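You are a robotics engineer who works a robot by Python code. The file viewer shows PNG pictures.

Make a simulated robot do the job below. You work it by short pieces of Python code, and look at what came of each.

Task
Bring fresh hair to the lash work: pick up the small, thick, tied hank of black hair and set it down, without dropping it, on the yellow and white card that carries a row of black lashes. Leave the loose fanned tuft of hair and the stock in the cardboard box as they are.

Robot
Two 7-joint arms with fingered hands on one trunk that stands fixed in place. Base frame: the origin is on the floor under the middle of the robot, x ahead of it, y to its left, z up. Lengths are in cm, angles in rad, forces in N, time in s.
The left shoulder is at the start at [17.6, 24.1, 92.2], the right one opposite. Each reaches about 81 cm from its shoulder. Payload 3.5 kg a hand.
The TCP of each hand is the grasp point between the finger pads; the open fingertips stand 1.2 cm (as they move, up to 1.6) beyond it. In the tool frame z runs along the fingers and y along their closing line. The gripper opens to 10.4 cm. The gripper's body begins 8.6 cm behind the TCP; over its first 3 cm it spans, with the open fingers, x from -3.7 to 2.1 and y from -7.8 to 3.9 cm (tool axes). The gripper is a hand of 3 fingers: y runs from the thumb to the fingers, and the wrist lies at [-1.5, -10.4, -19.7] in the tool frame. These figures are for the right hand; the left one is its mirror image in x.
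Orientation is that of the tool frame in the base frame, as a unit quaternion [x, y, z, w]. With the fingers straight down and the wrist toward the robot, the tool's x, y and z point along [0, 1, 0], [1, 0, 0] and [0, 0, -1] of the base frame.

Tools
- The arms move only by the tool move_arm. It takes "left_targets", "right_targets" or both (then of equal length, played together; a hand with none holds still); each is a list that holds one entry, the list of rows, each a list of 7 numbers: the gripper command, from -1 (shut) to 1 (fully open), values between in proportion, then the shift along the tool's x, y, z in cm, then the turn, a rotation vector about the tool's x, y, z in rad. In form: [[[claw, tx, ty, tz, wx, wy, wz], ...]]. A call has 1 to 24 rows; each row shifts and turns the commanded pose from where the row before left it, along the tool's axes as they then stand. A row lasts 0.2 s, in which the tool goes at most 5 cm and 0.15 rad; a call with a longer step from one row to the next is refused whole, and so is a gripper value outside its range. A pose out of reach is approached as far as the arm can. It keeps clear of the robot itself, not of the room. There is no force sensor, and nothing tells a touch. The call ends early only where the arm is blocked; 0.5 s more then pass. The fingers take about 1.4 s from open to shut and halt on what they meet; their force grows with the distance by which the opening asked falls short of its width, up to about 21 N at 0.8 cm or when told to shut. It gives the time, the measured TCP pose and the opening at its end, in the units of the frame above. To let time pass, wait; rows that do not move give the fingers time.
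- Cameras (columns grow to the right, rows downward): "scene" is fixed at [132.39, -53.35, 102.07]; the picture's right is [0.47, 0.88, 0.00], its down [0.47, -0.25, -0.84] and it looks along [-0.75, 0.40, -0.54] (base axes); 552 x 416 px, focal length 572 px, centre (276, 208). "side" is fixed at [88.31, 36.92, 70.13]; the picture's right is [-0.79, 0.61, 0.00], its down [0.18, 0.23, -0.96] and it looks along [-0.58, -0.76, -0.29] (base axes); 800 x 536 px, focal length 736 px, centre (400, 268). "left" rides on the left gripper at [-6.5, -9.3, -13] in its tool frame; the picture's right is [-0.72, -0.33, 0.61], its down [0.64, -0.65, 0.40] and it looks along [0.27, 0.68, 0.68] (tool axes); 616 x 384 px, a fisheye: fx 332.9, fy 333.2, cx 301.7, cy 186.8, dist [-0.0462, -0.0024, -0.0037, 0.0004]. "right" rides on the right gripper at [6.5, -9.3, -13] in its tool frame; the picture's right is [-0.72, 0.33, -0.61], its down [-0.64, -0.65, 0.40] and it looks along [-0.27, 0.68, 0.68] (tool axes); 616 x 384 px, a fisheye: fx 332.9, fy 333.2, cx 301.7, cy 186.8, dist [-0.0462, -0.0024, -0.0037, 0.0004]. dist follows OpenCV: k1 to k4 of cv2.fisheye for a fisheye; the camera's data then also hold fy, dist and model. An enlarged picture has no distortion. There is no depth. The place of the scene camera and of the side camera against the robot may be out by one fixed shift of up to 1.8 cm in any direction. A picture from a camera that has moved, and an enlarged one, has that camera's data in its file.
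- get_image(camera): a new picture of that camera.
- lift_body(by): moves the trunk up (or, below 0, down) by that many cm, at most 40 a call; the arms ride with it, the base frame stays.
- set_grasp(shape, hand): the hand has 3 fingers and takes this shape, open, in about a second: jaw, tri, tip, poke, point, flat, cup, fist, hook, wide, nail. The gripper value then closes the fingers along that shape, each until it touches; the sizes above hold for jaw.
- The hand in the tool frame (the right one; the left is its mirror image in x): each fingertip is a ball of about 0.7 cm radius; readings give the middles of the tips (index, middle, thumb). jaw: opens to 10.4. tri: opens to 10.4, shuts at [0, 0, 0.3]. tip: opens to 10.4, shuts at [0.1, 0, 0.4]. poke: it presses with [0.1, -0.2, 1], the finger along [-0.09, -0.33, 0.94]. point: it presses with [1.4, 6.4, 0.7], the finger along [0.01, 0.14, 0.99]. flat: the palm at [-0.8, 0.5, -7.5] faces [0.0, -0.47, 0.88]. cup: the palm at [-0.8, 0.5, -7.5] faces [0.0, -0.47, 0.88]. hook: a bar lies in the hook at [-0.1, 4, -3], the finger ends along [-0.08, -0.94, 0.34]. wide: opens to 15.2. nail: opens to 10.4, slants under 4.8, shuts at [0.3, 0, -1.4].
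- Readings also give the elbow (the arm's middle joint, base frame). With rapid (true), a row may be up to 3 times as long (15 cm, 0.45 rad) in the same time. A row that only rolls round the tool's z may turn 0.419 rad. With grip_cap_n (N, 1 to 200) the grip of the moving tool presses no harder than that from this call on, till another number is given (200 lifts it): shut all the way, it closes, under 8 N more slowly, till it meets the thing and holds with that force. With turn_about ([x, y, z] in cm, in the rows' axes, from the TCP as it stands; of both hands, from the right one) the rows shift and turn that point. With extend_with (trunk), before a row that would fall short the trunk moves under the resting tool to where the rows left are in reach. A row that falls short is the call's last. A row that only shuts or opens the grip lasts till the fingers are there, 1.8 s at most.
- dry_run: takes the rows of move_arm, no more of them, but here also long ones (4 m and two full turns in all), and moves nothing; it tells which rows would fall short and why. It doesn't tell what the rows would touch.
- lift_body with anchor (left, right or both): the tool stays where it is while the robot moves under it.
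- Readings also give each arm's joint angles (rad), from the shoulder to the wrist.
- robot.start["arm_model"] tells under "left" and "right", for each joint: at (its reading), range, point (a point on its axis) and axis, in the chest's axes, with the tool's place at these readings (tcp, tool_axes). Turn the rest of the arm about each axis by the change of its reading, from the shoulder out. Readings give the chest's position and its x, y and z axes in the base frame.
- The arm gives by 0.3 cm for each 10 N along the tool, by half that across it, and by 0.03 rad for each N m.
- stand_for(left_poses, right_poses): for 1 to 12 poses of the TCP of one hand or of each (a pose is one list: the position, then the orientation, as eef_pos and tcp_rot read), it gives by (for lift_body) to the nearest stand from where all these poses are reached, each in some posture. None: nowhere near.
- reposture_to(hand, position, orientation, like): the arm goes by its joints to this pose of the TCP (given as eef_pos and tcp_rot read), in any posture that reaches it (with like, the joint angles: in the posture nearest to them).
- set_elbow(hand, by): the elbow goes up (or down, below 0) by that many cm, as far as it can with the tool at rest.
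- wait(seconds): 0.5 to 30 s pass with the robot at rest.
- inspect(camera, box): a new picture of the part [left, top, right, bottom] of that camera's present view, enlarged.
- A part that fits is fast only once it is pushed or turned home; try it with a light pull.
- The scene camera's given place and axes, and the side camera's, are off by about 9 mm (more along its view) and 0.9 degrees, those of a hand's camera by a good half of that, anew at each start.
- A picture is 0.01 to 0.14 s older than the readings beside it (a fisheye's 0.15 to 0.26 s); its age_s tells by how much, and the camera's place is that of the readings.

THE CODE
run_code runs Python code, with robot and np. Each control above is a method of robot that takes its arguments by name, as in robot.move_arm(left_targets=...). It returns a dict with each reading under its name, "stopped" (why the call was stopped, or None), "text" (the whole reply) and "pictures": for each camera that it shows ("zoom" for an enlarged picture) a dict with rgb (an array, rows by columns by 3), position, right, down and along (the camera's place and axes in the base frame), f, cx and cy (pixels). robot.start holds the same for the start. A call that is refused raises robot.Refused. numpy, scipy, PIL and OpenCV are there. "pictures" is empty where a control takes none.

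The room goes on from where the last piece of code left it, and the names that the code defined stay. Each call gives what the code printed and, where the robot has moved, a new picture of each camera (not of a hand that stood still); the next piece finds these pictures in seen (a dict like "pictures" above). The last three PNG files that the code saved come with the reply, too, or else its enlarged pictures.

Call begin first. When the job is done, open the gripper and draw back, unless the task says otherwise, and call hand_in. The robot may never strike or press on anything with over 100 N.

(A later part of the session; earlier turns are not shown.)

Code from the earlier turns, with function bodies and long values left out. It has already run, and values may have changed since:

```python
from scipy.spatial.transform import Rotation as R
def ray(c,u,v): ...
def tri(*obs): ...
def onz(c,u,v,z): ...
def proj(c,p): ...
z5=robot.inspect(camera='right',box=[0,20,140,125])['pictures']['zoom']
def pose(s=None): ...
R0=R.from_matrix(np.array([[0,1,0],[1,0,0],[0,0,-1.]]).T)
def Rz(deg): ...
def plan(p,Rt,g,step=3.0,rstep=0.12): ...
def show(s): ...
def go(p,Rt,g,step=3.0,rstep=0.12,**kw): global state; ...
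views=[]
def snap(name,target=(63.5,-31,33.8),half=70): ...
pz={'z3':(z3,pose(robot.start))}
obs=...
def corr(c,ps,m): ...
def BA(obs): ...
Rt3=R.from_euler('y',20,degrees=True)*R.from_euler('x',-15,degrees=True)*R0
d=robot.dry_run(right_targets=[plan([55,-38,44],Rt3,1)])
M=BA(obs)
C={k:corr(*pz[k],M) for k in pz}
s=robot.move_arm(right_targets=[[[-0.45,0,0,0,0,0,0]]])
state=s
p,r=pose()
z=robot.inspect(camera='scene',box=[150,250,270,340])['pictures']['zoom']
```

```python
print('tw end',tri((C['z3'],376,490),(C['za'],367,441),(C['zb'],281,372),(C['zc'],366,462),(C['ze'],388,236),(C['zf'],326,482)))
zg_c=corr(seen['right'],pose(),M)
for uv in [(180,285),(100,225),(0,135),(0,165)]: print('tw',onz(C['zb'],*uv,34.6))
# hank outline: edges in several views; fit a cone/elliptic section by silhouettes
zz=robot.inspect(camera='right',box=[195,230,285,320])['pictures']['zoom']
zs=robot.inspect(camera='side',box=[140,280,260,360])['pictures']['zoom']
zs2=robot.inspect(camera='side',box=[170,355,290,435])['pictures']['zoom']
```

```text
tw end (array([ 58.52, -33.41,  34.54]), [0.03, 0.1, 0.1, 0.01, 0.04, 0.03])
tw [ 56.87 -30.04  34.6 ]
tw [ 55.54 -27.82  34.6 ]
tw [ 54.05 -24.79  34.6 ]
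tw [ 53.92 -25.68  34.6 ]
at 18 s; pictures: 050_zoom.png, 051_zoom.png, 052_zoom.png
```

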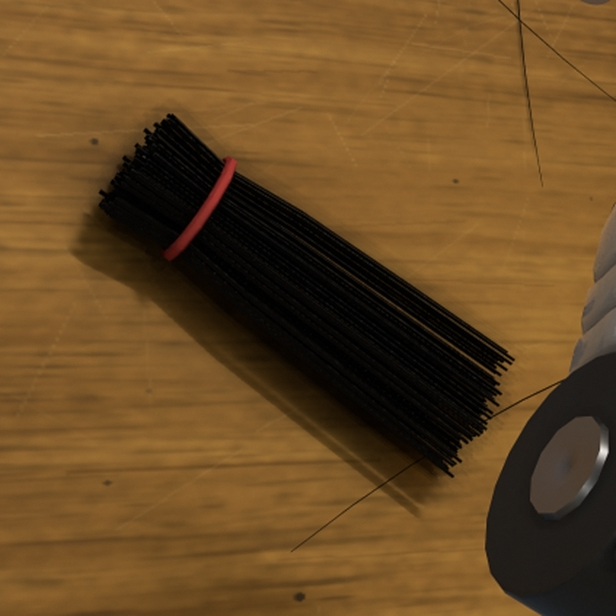

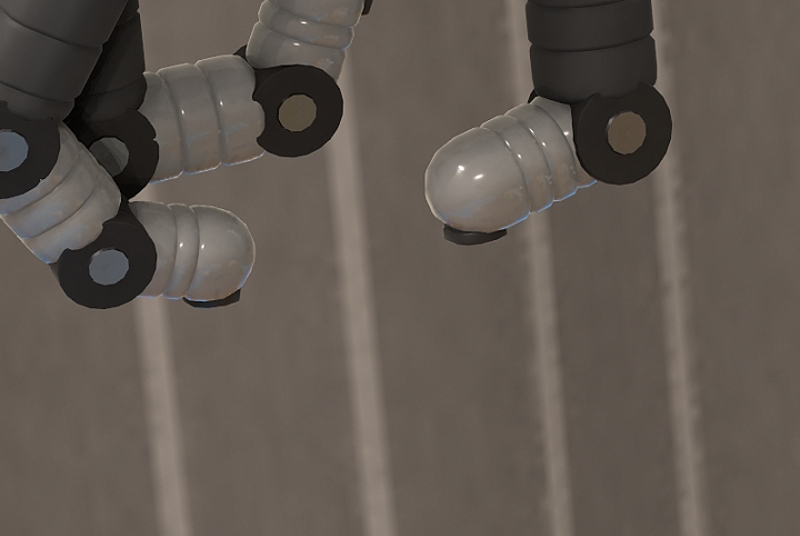

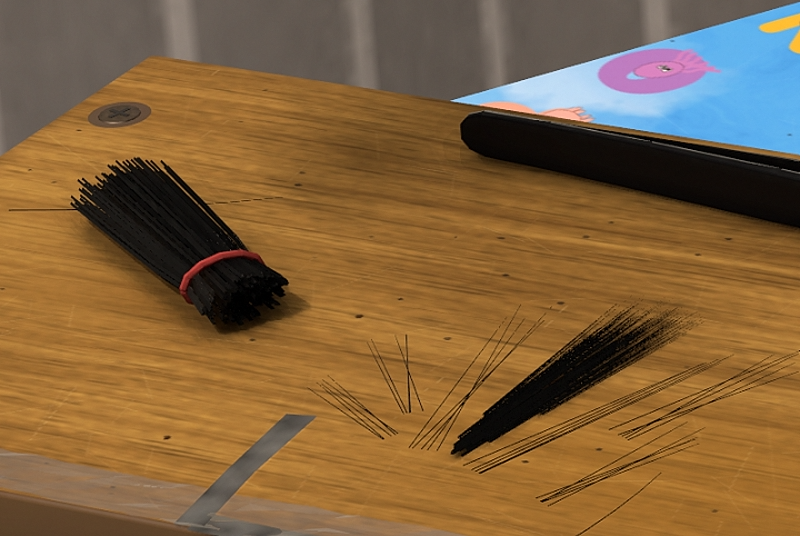

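```python
G=-0.45
go([63.95,-32.35,37],R0,G,step=1.5)
go([63.95,-32.35,34.7],R0,G,step=0.8)
state=robot.wait(seconds=0.5);show(state)
def look(sb=[140,345,260,425],rb=[230,170,370,310]):
    a=robot.inspect(camera='side',box=sb)['pictures']['zoom']
    b=robot.inspect(camera='right',box=rb)['pictures']['zoom']
    return a,b
a,b=look()
cb=corr(b,pose(),M)
for w in [(63.9,-32.2,34.45),(63.77,-30.71,34.65),(62.37,-29.09,33.95)]: print(proj(cb,w))
z=robot.inspect(camera='scene',box=[155,285,247,354])['pictures']['zoom']
```

```text
t 19.5 stopped None pos [64.02, -32.36, 36.95] rot [0.707, 0.707, -0.001, -0.001] w 2.76 tips [[0.25, 2.07, -1.43], [-0.92, -0.4, -4.69], [0.18, -2.18, -1.49]]
t 20.5 stopped None pos [63.86, -32.35, 34.55] rot [0.708, 0.706, -0.001, -0.001] w 2.76 tips [[0.25, 2.07, -1.43], [-0.92, -0.4, -4.69], [0.18, -2.18, -1.49]]
t 21.0 stopped None pos [63.86, -32.36, 34.56] rot [0.708, 0.706, -0.002, 0.0] w 2.76 tips [[0.25, 2.07, -1.43], [-0.92, -0.4, -4.69], [0.18, -2.18, -1.49]]
[286.45057618 318.60250875]
[204.07643424 249.7640099 ]
[ 20.28774482 272.90107876]
at 21 s; pictures: scene, right, side, 056_zoom.png, 057_zoom.png, 058_zoom.png
```

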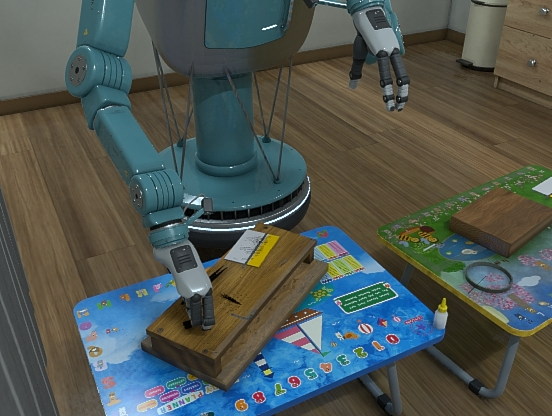

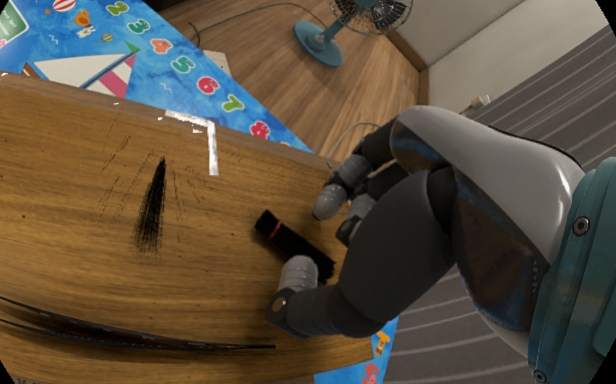

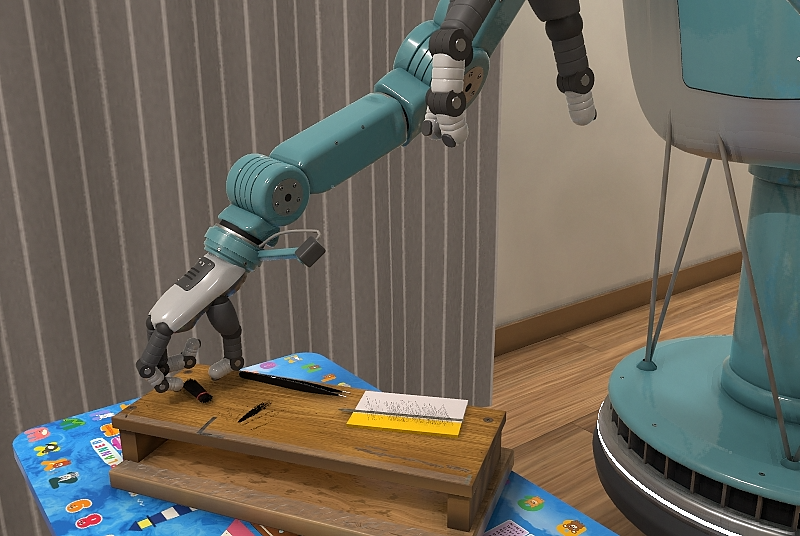

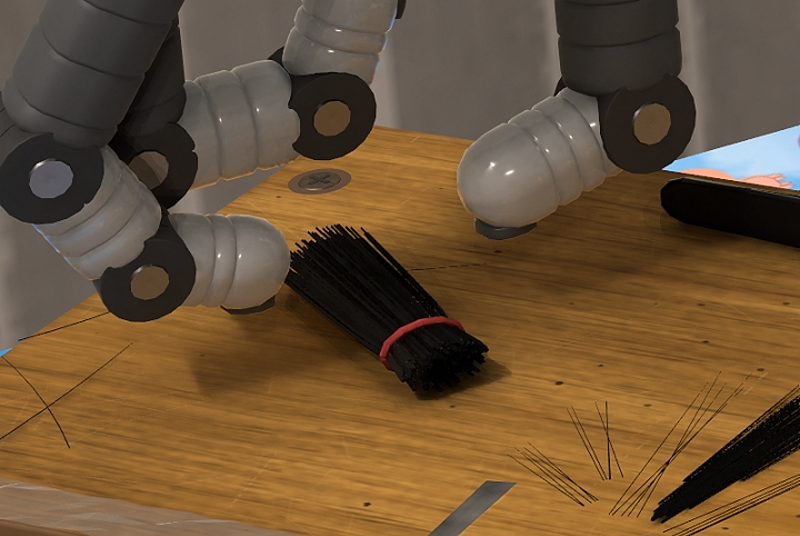

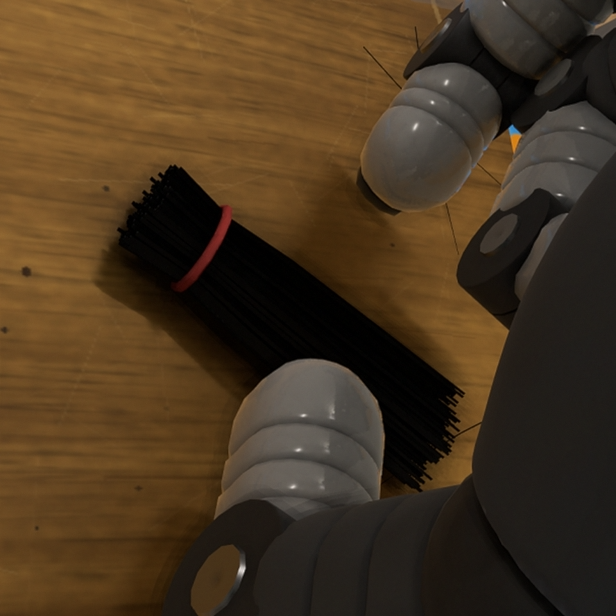

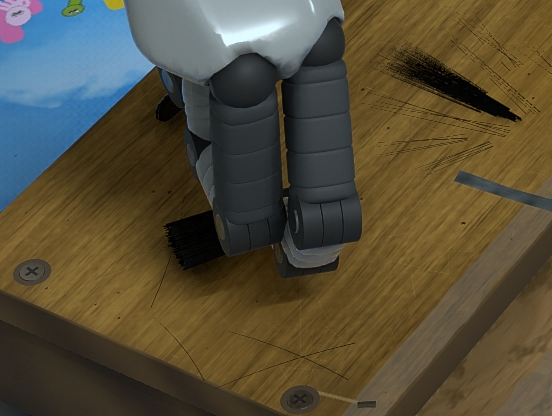

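```python
go([63.98,-32.35,33.65],R0,G,step=0.4)
state=robot.wait(seconds=0.5);show(state)
a,b=look()
```

```text
t 21.8 stopped None pos [64.04, -32.38, 33.62] rot [0.707, 0.707, -0.002, 0.0] w 2.76 tips [[0.25, 2.07, -1.43], [-0.92, -0.4, -4.69], [0.18, -2.18, -1.49]]
t 22.3 stopped None pos [64.05, -32.36, 33.65] rot [0.708, 0.706, -0.002, 0.0] w 2.76 tips [[0.25, 2.07, -1.43], [-0.92, -0.4, -4.69], [0.18, -2.18, -1.49]]
at 22 s; pictures: scene, right, side, 062_zoom.png, 063_zoom.png
```

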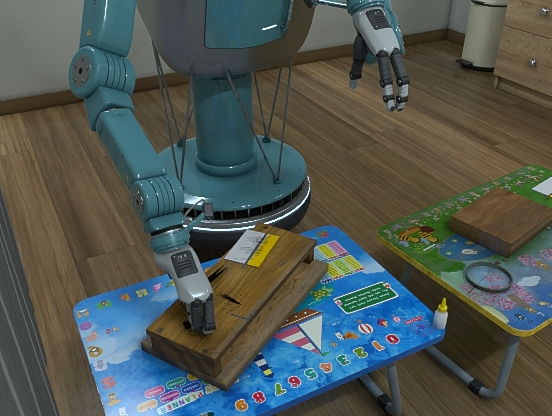

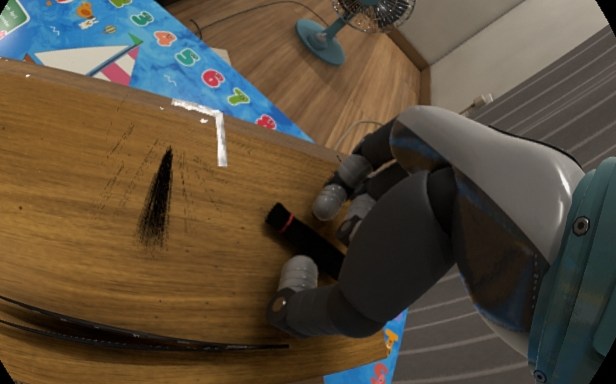

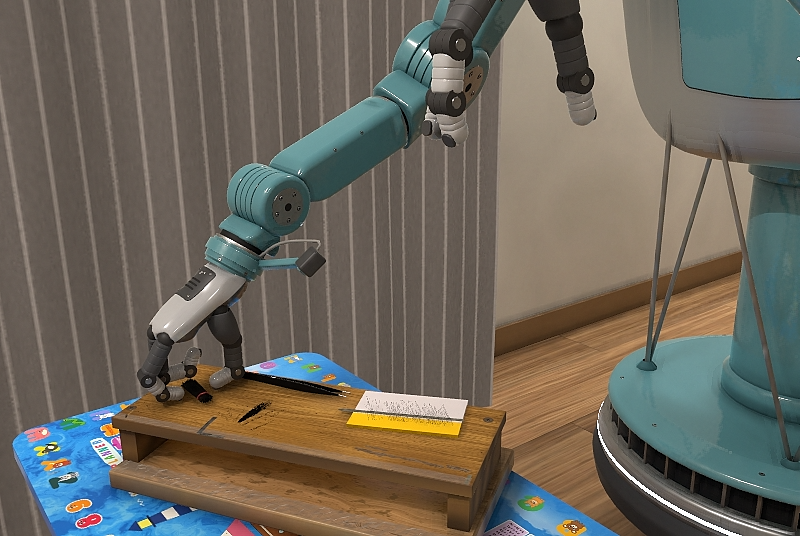

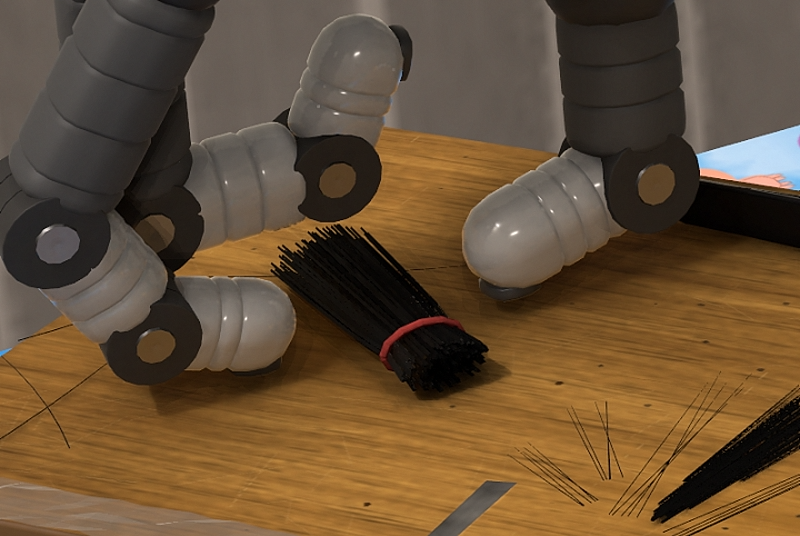

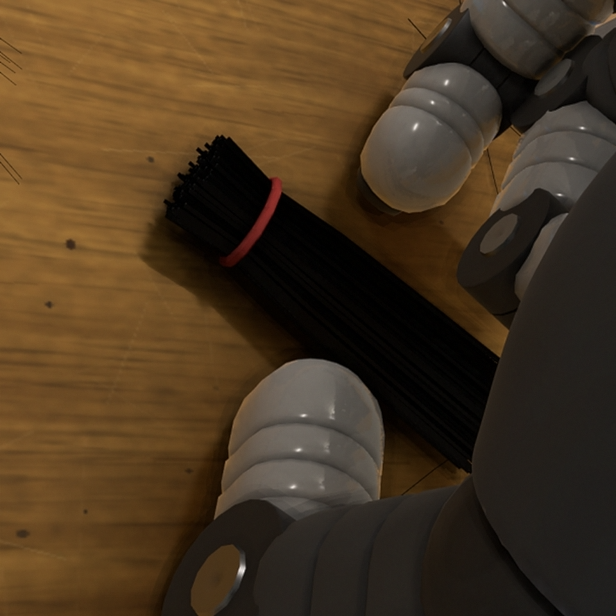

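```python
go([63.9,-32.35,33.35],R0,G,step=0.15)
state=robot.wait(seconds=0.5);show(state)
a,b=look()
```

```text
t 23.2 stopped None pos [63.89, -32.32, 33.31] rot [0.708, 0.706, -0.002, 0.0] w 2.76 tips [[0.25, 2.07, -1.43], [-0.92, -0.4, -4.69], [0.18, -2.18, -1.49]]
t 23.7 stopped None pos [63.88, -32.31, 33.3] rot [0.708, 0.706, -0.002, 0.0] w 2.83 tips [[0.22, 2.2, -1.38], [-0.92, -0.4, -4.69], [0.18, -2.18, -1.49]]
at 24 s; pictures: scene, side, 067_zoom.png, 068_zoom.png
```

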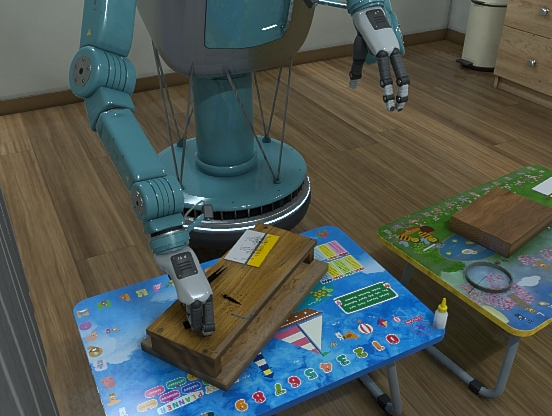

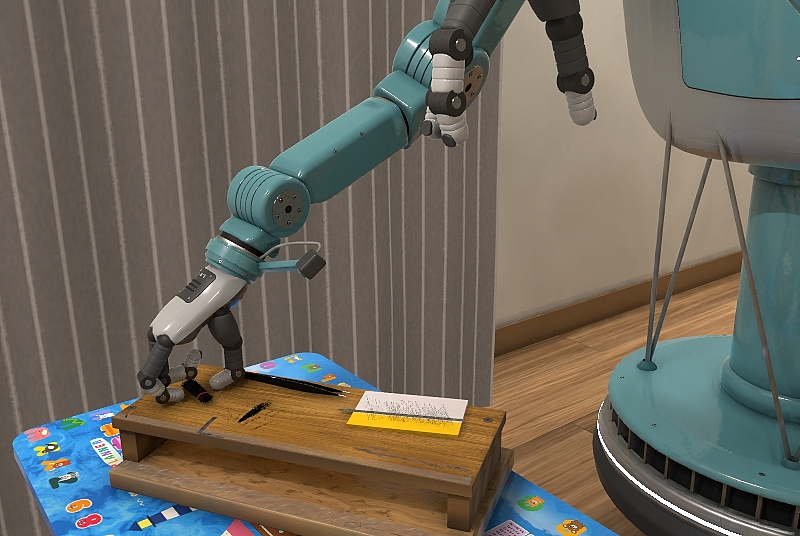

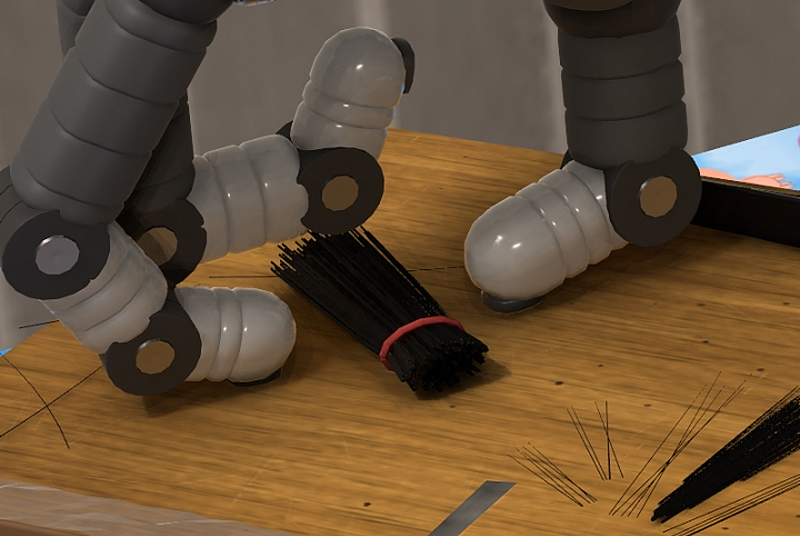

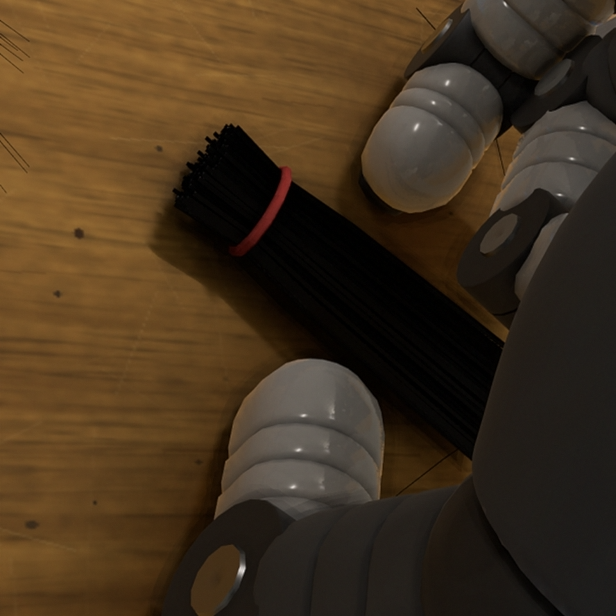

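```python
state=robot.move_arm(right_targets=[[[-1,0,0,0,0,0,0]]],grip_cap_n=5);show(state)
state=robot.wait(seconds=0.5);show(state)
a,b=look()
```

```text
t 27.6 stopped None pos [63.88, -32.32, 33.3] rot [0.708, 0.706, -0.002, 0.0] w 1.01 tips [[0.32, 1.12, -1.38], [-0.9, -0.37, -4.91], [0.3, -1.43, -1.41]]
t 28.1 stopped None pos [63.88, -32.33, 33.32] rot [0.708, 0.706, -0.002, 0.0] w 0.93 tips [[0.39, 1.08, -1.43], [-0.9, -0.33, -5.41], [0.32, -1.39, -1.49]]
at 28 s; pictures: scene, right, side, 072_zoom.png, 073_zoom.png
```

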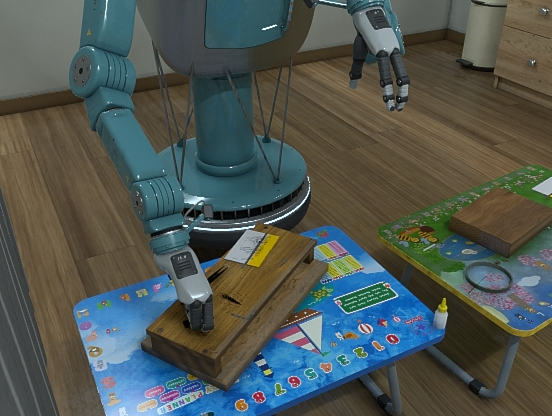

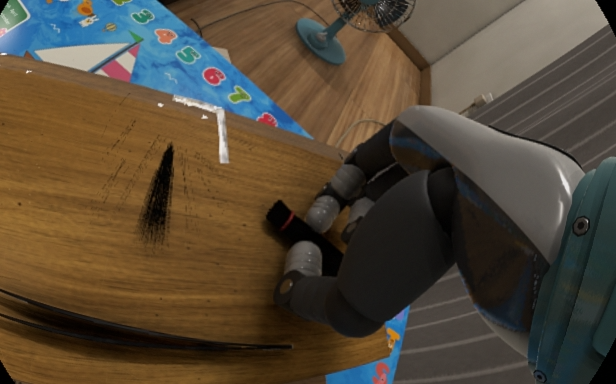

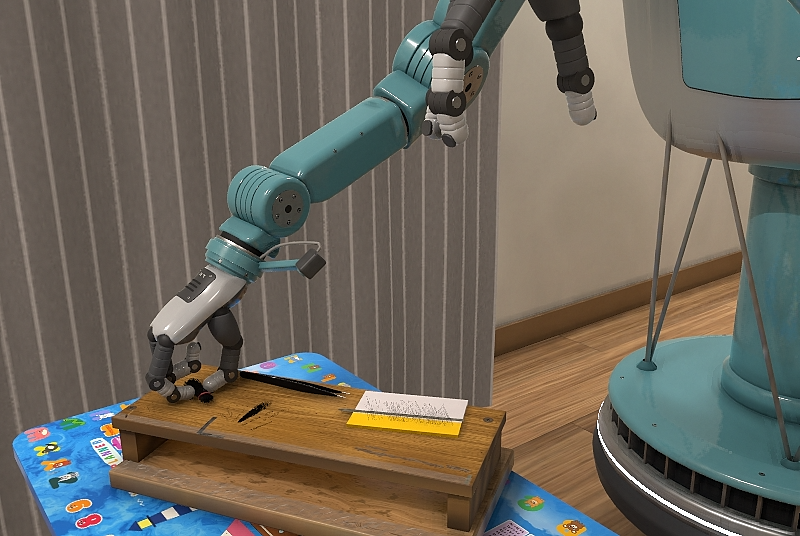

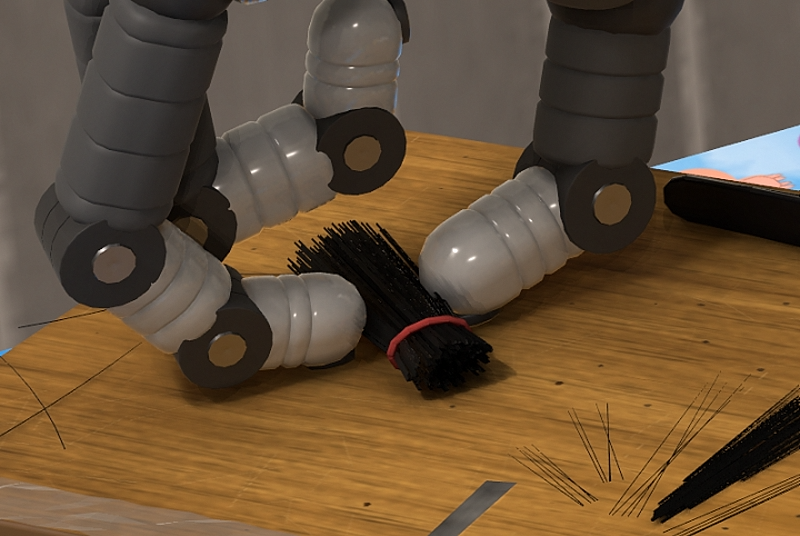

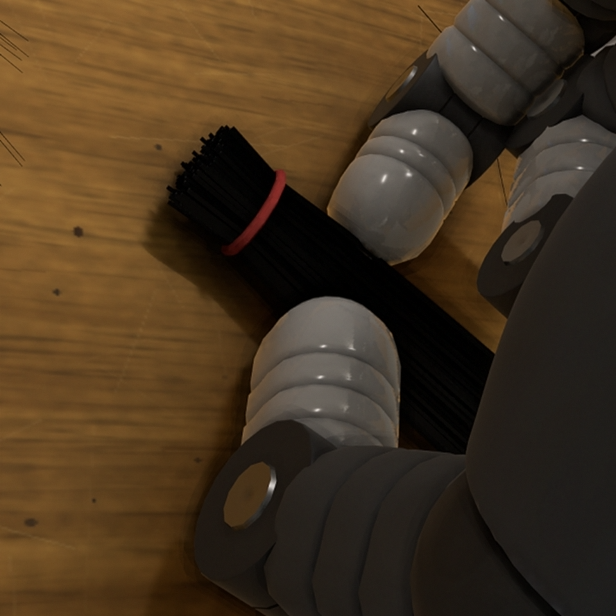

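```python
go([63.9,-32.35,34.15],R0,-1,step=0.4)
state=robot.wait(seconds=1.0);show(state)
a,b=look()
```

```text
t 29.8 stopped None pos [64.15, -32.42, 34.16] rot [0.708, 0.706, -0.002, 0.0] w 0.91 tips [[0.39, 1.08, -1.43], [-0.91, -0.33, -5.69], [0.32, -1.39, -1.49]]
t 30.8 stopped None pos [64.16, -32.42, 34.15] rot [0.708, 0.706, -0.002, 0.0] w 0.91 tips [[0.39, 1.08, -1.43], [-0.91, -0.33, -5.69], [0.32, -1.39, -1.49]]
at 31 s; pictures: scene, right, side, 077_zoom.png, 078_zoom.png
```

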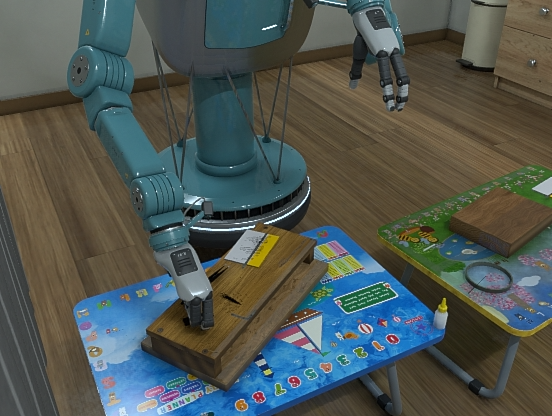

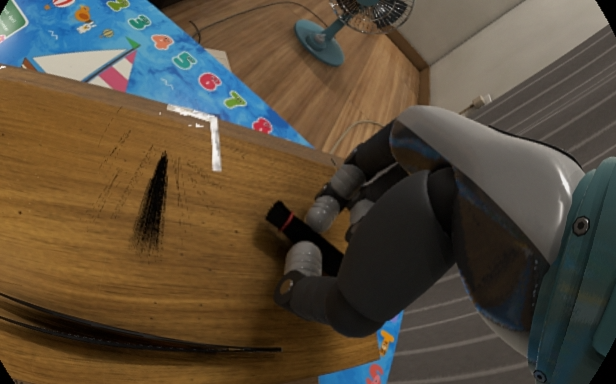

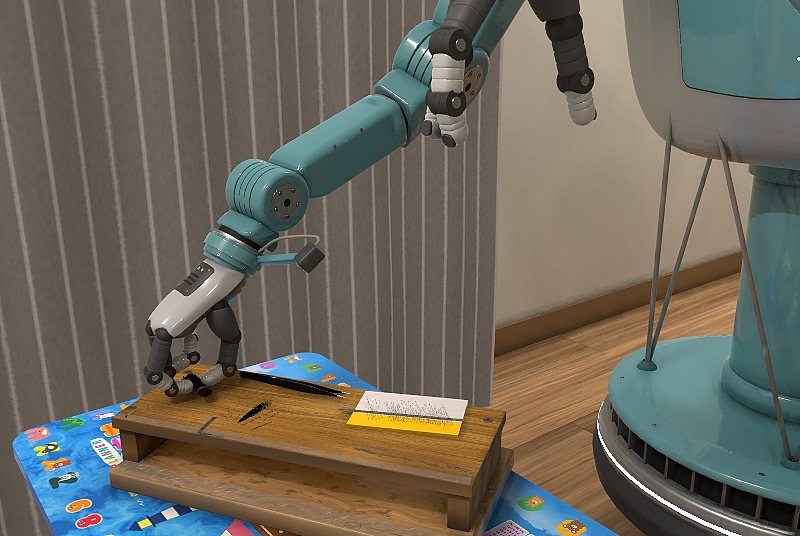

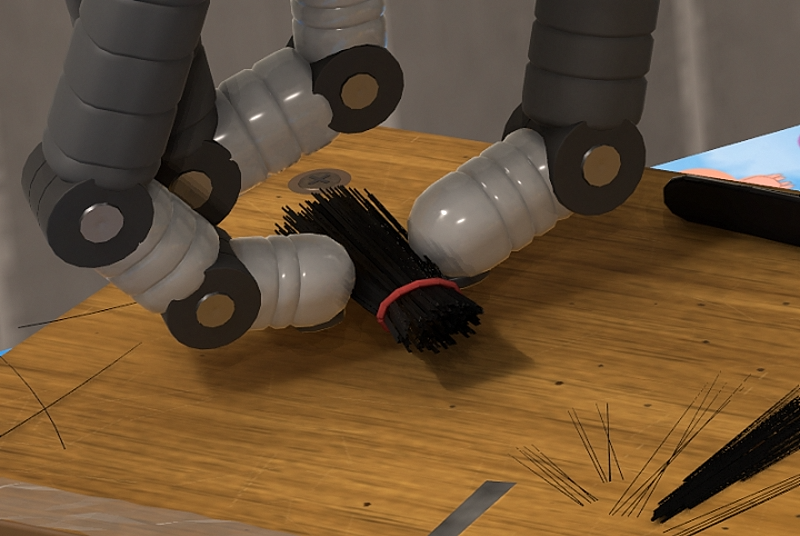

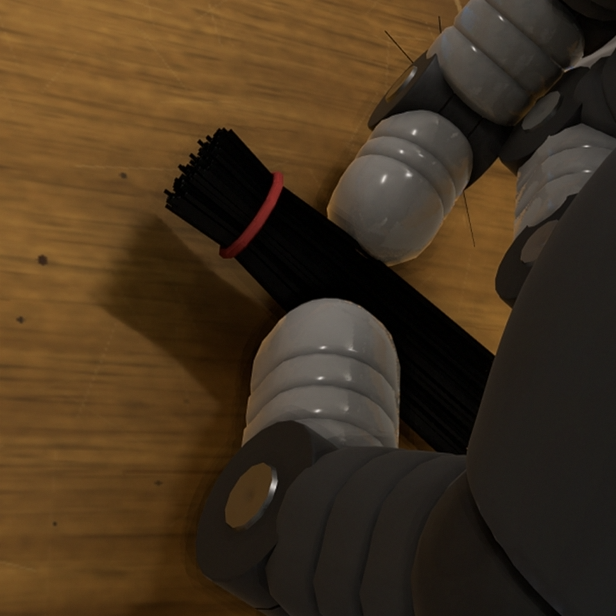

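```python
c5=corr(z5,pose(robot.start),M)
for n,uv in dict(yr=(529,360),yl=(241,270),wl=(199,388),wr=(524,456)).items(): print(n,onz(c5,*uv,34.25))
go([63.9,-32.35,37.5],R0,-1,step=0.8)
d=robot.dry_run(right_targets=[plan([49.5,-16,37.5],Rz(40),-1,step=1.2,rstep=0.06)]);print(d['text'])
if 'every row is in reach' in d['text'] and state['right_grip_width']>0.7:
    go([49.5,-16,37.5],Rz(40),-1,step=1.2,rstep=0.06)
    state=robot.wait(seconds=0.5);show(state)
    a,b=look(sb=[330,340,490,447],rb=[150,120,410,380])
```

```text
yr [ 55.25 -17.    34.25]
yl [48.22 -8.72 34.25]
wl [ 42.76 -13.4   34.25]
wr [ 49.84 -21.64  34.25]
t 32.2 stopped None pos [64.06, -32.46, 37.35] rot [0.708, 0.706, -0.002, 0.0] w 0.91 tips [[0.39, 1.08, -1.43], [-0.91, -0.33, -5.69], [0.32, -1.39, -1.49]]
every row is in reach
right fingertips at the last pose, as now bent (base frame): [[50.2, -15.0, 38.8], [49.9, -16.9, 43.1], [48.3, -16.7, 38.9]]
t 36.3 stopped None pos [49.42, -16.14, 37.67] rot [0.422, 0.907, -0.001, 0.001] w 0.9 tips [[0.39, 1.08, -1.43], [-0.91, -0.33, -5.69], [0.32, -1.39, -1.49]]
t 36.8 stopped None pos [49.43, -16.15, 37.67] rot [0.422, 0.907, 0.0, 0.001] w 0.9 tips [[0.39, 1.08, -1.43], [-0.91, -0.33, -5.69], [0.32, -1.39, -1.49]]
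at 37 s; pictures: scene, right, side, 084_zoom.png, 085_zoom.png
```

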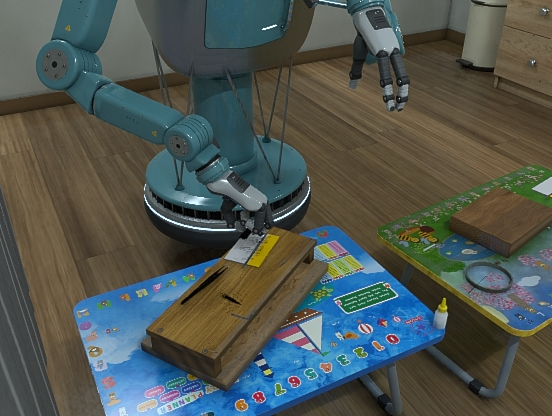

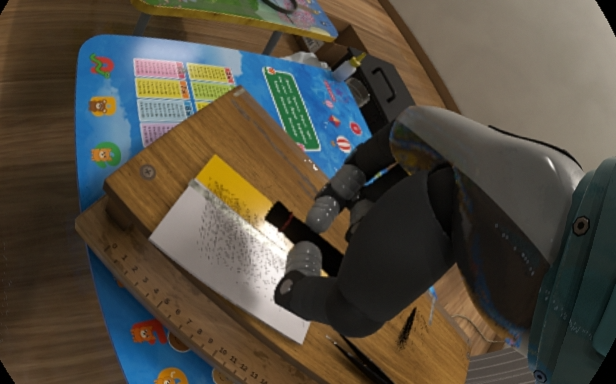

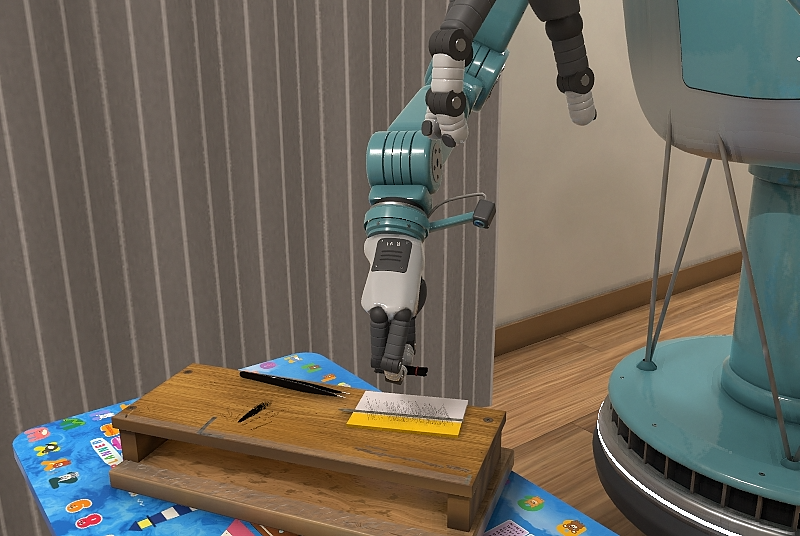

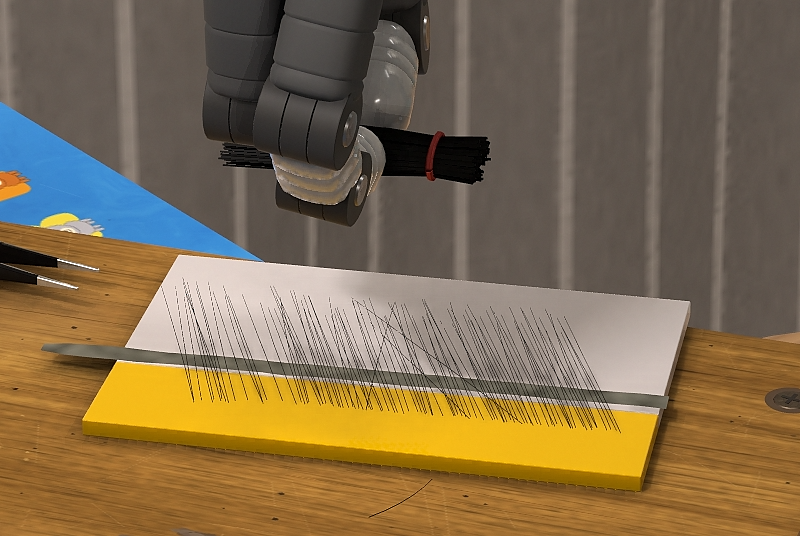

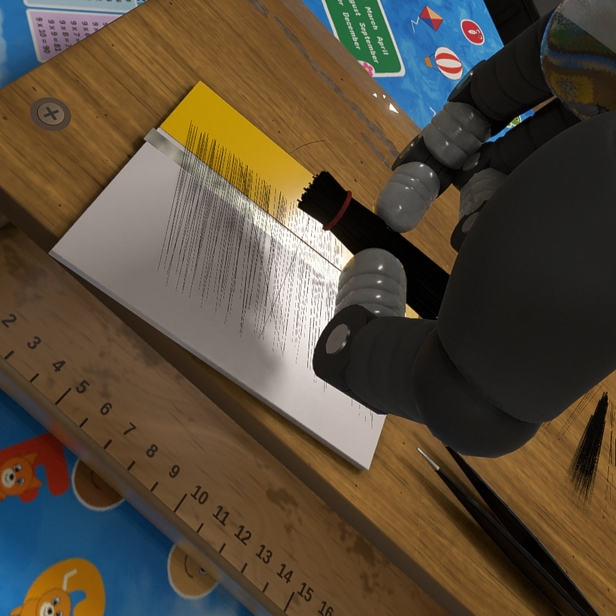

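```python
cb=corr(b,pose(),M)
print('yl',tri((c5,241,270),(cb,199,81)),'wl',tri((c5,199,388),(cb,50,252)),'wr',tri((c5,524,456),(cb,369,468)),'screw',tri((c5,121,314),(cb,51,114)))
for n,uv in dict(yl=(199,81),wl=(50,252),wr=(369,468),strip=(150,136)).items(): print(n,onz(cb,*uv,34.25))
go([48.3,-15.85,36.0],Rz(40),-1,step=0.7)
go([48.3,-15.85,34.4],Rz(40),-1,step=0.4)
state=robot.wait(seconds=0.5);show(state)
a,b=look(sb=[350,360,470,440],rb=[230,170,370,310])
z=robot.inspect(camera='scene',box=[205,205,297,274])['pictures']['zoom']
```

```text
yl (array([48.  , -9.12, 34.71]), [0.04, 0.04]) wl (array([ 42.67, -13.69,  34.63]), [0.05, 0.05]) wr (array([ 49.75, -21.74,  34.5 ]), [0.06, 0.06]) screw (array([43.43, -9.89, 34.41]), [0.12, 0.12])
yl [48.34 -8.86 34.25]
wl [ 42.83 -13.6   34.25]
wr [ 50.01 -21.8   34.25]
strip [ 46.19 -10.68  34.25]
t 37.9 stopped None pos [48.34, -15.87, 36.01] rot [0.422, 0.907, 0.0, 0.001] w 0.9 tips [[0.4, 0.99, -1.42], [-0.91, -0.33, -5.69], [0.32, -1.39, -1.49]]
t 39.2 stopped None pos [48.36, -16.0, 34.34] rot [0.422, 0.907, 0.0, 0.001] w 0.89 tips [[0.4, 0.99, -1.42], [-0.91, -0.33, -5.69], [0.32, -1.39, -1.49]]
t 39.7 stopped None pos [48.37, -16.02, 34.35] rot [0.422, 0.907, 0.0, 0.001] w 0.89 tips [[0.4, 0.99, -1.42], [-0.91, -0.33, -5.69], [0.32, -1.39, -1.49]]
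at 40 s; pictures: scene, right, side, 090_zoom.png, 091_zoom.png, 092_zoom.png
```

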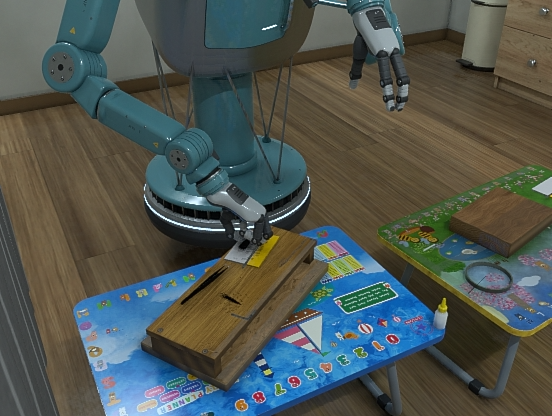

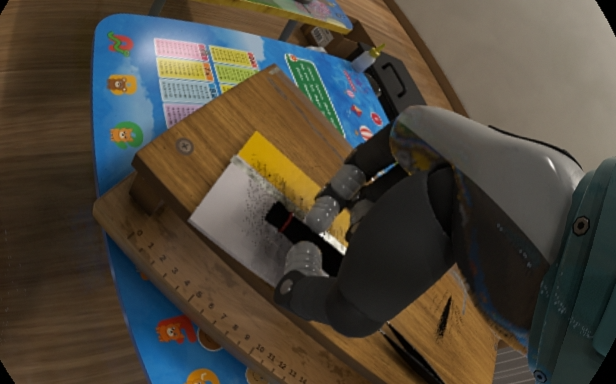

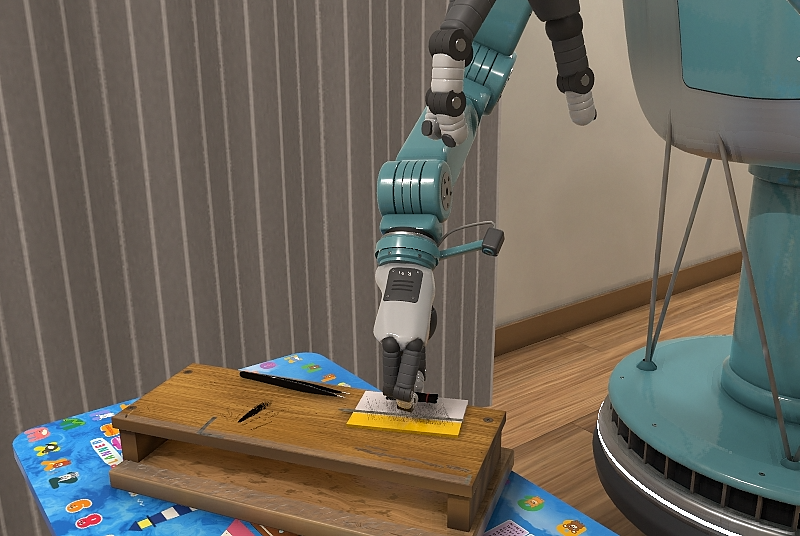

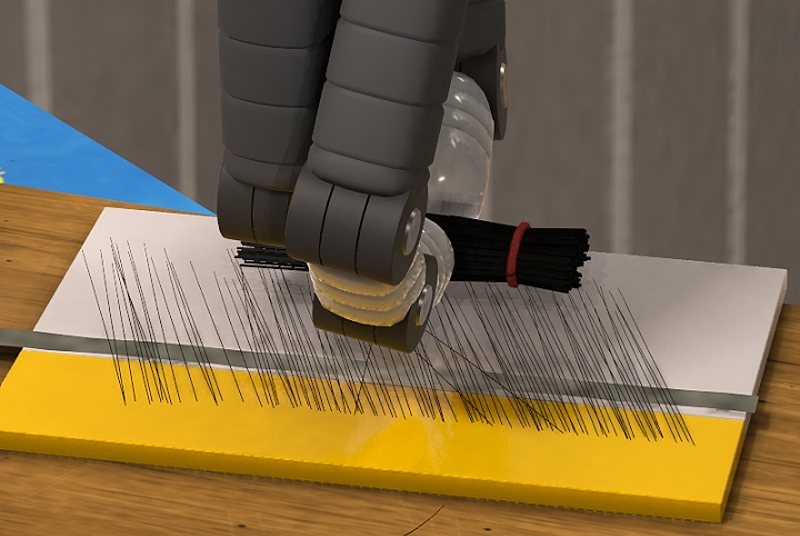

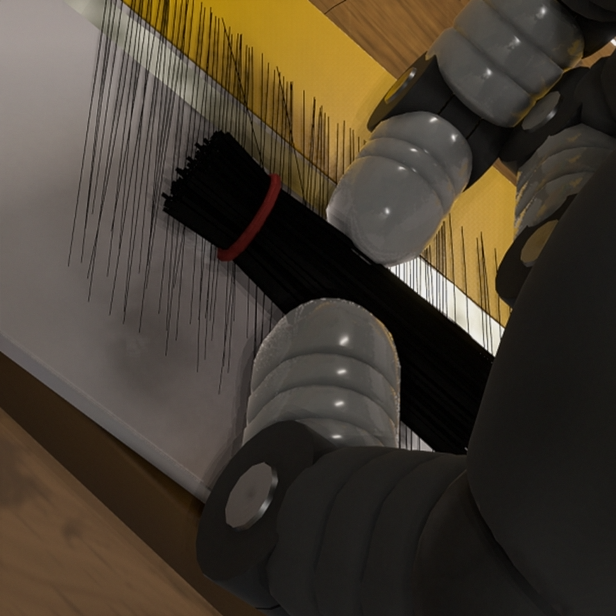

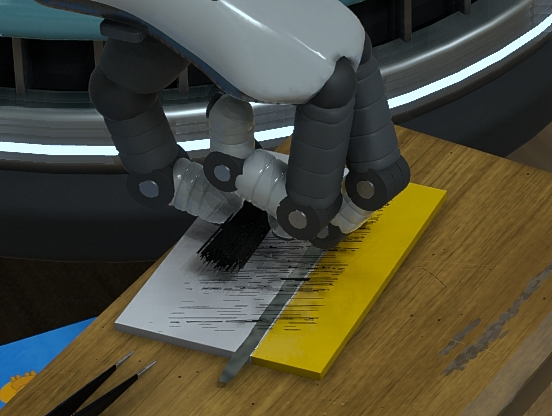

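```python
def bandpos(z):
    im=z['rgb'].astype(int)
    m=(im[...,0]>55)&(im[...,0]>2.0*im[...,1])&(im[...,0]>1.8*im[...,2])&(abs(im[...,1]-im[...,2])<18)
    ys,xs=np.nonzero(m); return (round(xs.mean(),1),round(ys.mean(),1),len(xs)) if len(xs) else None
print(bandpos(a),bandpos(b))
for zt in (34.15,33.95):
    go([48.3,-15.85,zt],Rz(40),-1,step=0.13)
    state=robot.wait(seconds=0.5);show(state)
    a,b=look(sb=[350,360,470,440],rb=[230,170,370,310]);print(bandpos(a),bandpos(b))
z=robot.inspect(camera='scene',box=[205,205,297,274])['pictures']['zoom']
```

```text
(np.float64(509.4), np.float64(254.3), 553) (np.float64(264.9), np.float64(206.4), 610)
t 40.5 stopped None pos [48.45, -15.94, 34.13] rot [0.422, 0.907, 0.0, 0.001] w 0.89 tips [[0.4, 0.99, -1.42], [-0.91, -0.33, -5.69], [0.32, -1.39, -1.49]]
t 41.0 stopped None pos [48.46, -15.93, 34.14] rot [0.422, 0.907, 0.0, 0.001] w 0.89 tips [[0.4, 0.99, -1.42], [-0.91, -0.33, -5.69], [0.32, -1.39, -1.49]]
(np.float64(510.2), np.float64(268.0), 552) (np.float64(258.3), np.float64(216.1), 873)
t 41.6 stopped None pos [48.49, -15.89, 33.93] rot [0.422, 0.907, 0.0, 0.001] w 0.89 tips [[0.4, 0.99, -1.42], [-0.91, -0.33, -5.69], [0.32, -1.39, -1.49]]
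t 42.1 stopped None pos [48.49, -15.89, 33.92] rot [0.422, 0.907, 0.0, 0.001] w 0.89 tips [[0.4, 0.99, -1.42], [-0.91, -0.33, -5.69], [0.32, -1.39, -1.49]]
(np.float64(507.9), np.float64(281.0), 548) (np.float64(260.5), np.float64(213.0), 772)
at 42 s; pictures: scene, right, side, 100_zoom.png, 101_zoom.png, 102_zoom.png
```

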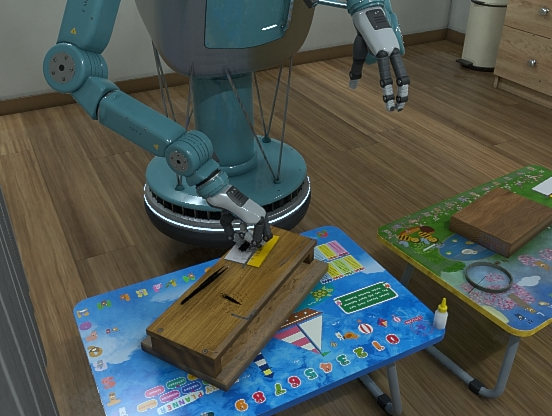

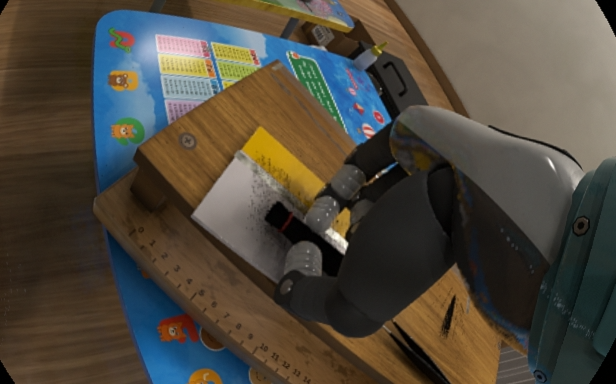

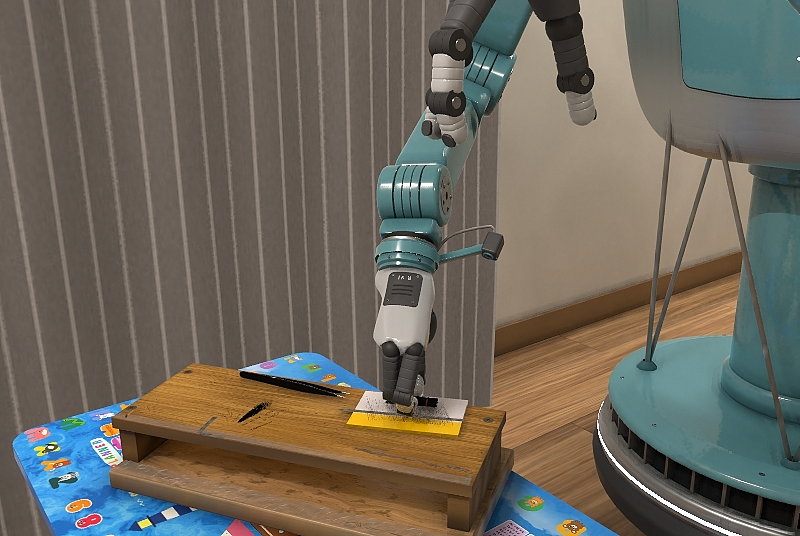

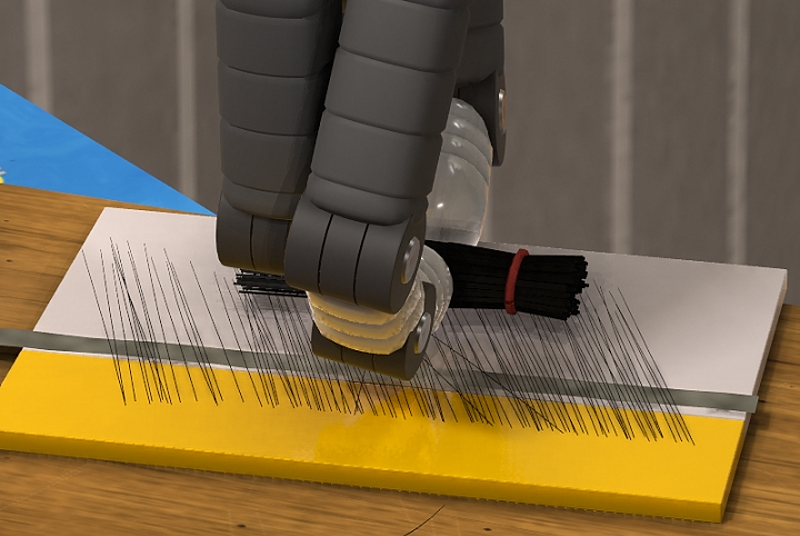

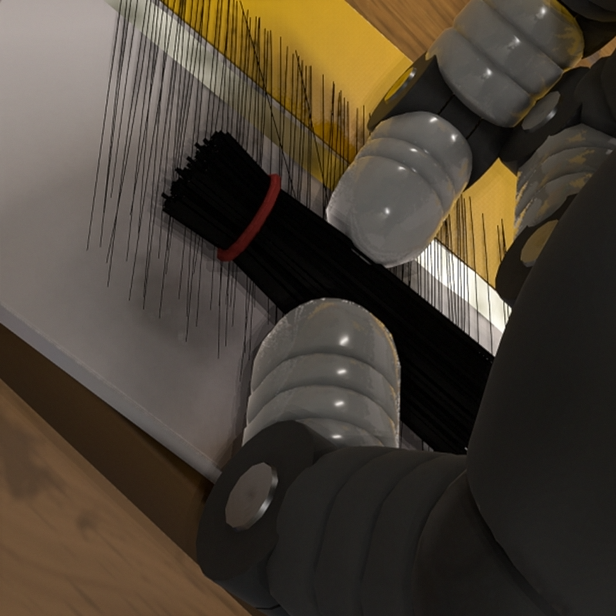

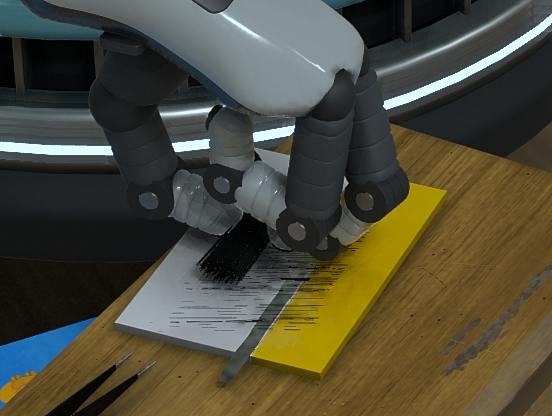

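```python
go([48.3,-15.85,33.78],Rz(40),-1,step=0.1)
state=robot.wait(seconds=0.5);show(state)
a,b=look(sb=[350,360,470,440],rb=[230,170,370,310]);print(bandpos(a),bandpos(b))
z=robot.inspect(camera='scene',box=[205,205,297,274])['pictures']['zoom']
```

```text
t 42.9 stopped None pos [48.38, -16.08, 33.84] rot [0.422, 0.907, 0.0, 0.001] w 0.9 tips [[0.4, 0.99, -1.42], [-0.91, -0.33, -5.69], [0.32, -1.39, -1.49]]
t 43.4 stopped None pos [48.27, -16.03, 33.76] rot [0.422, 0.907, 0.0, 0.001] w 0.93 tips [[0.4, 0.99, -1.42], [-0.91, -0.33, -5.69], [0.32, -1.39, -1.49]]
(np.float64(512.4), np.float64(286.0), 509) (np.float64(261.2), np.float64(214.3), 820)
at 43 s; pictures: scene, side, 106_zoom.png, 107_zoom.png, 108_zoom.png
```

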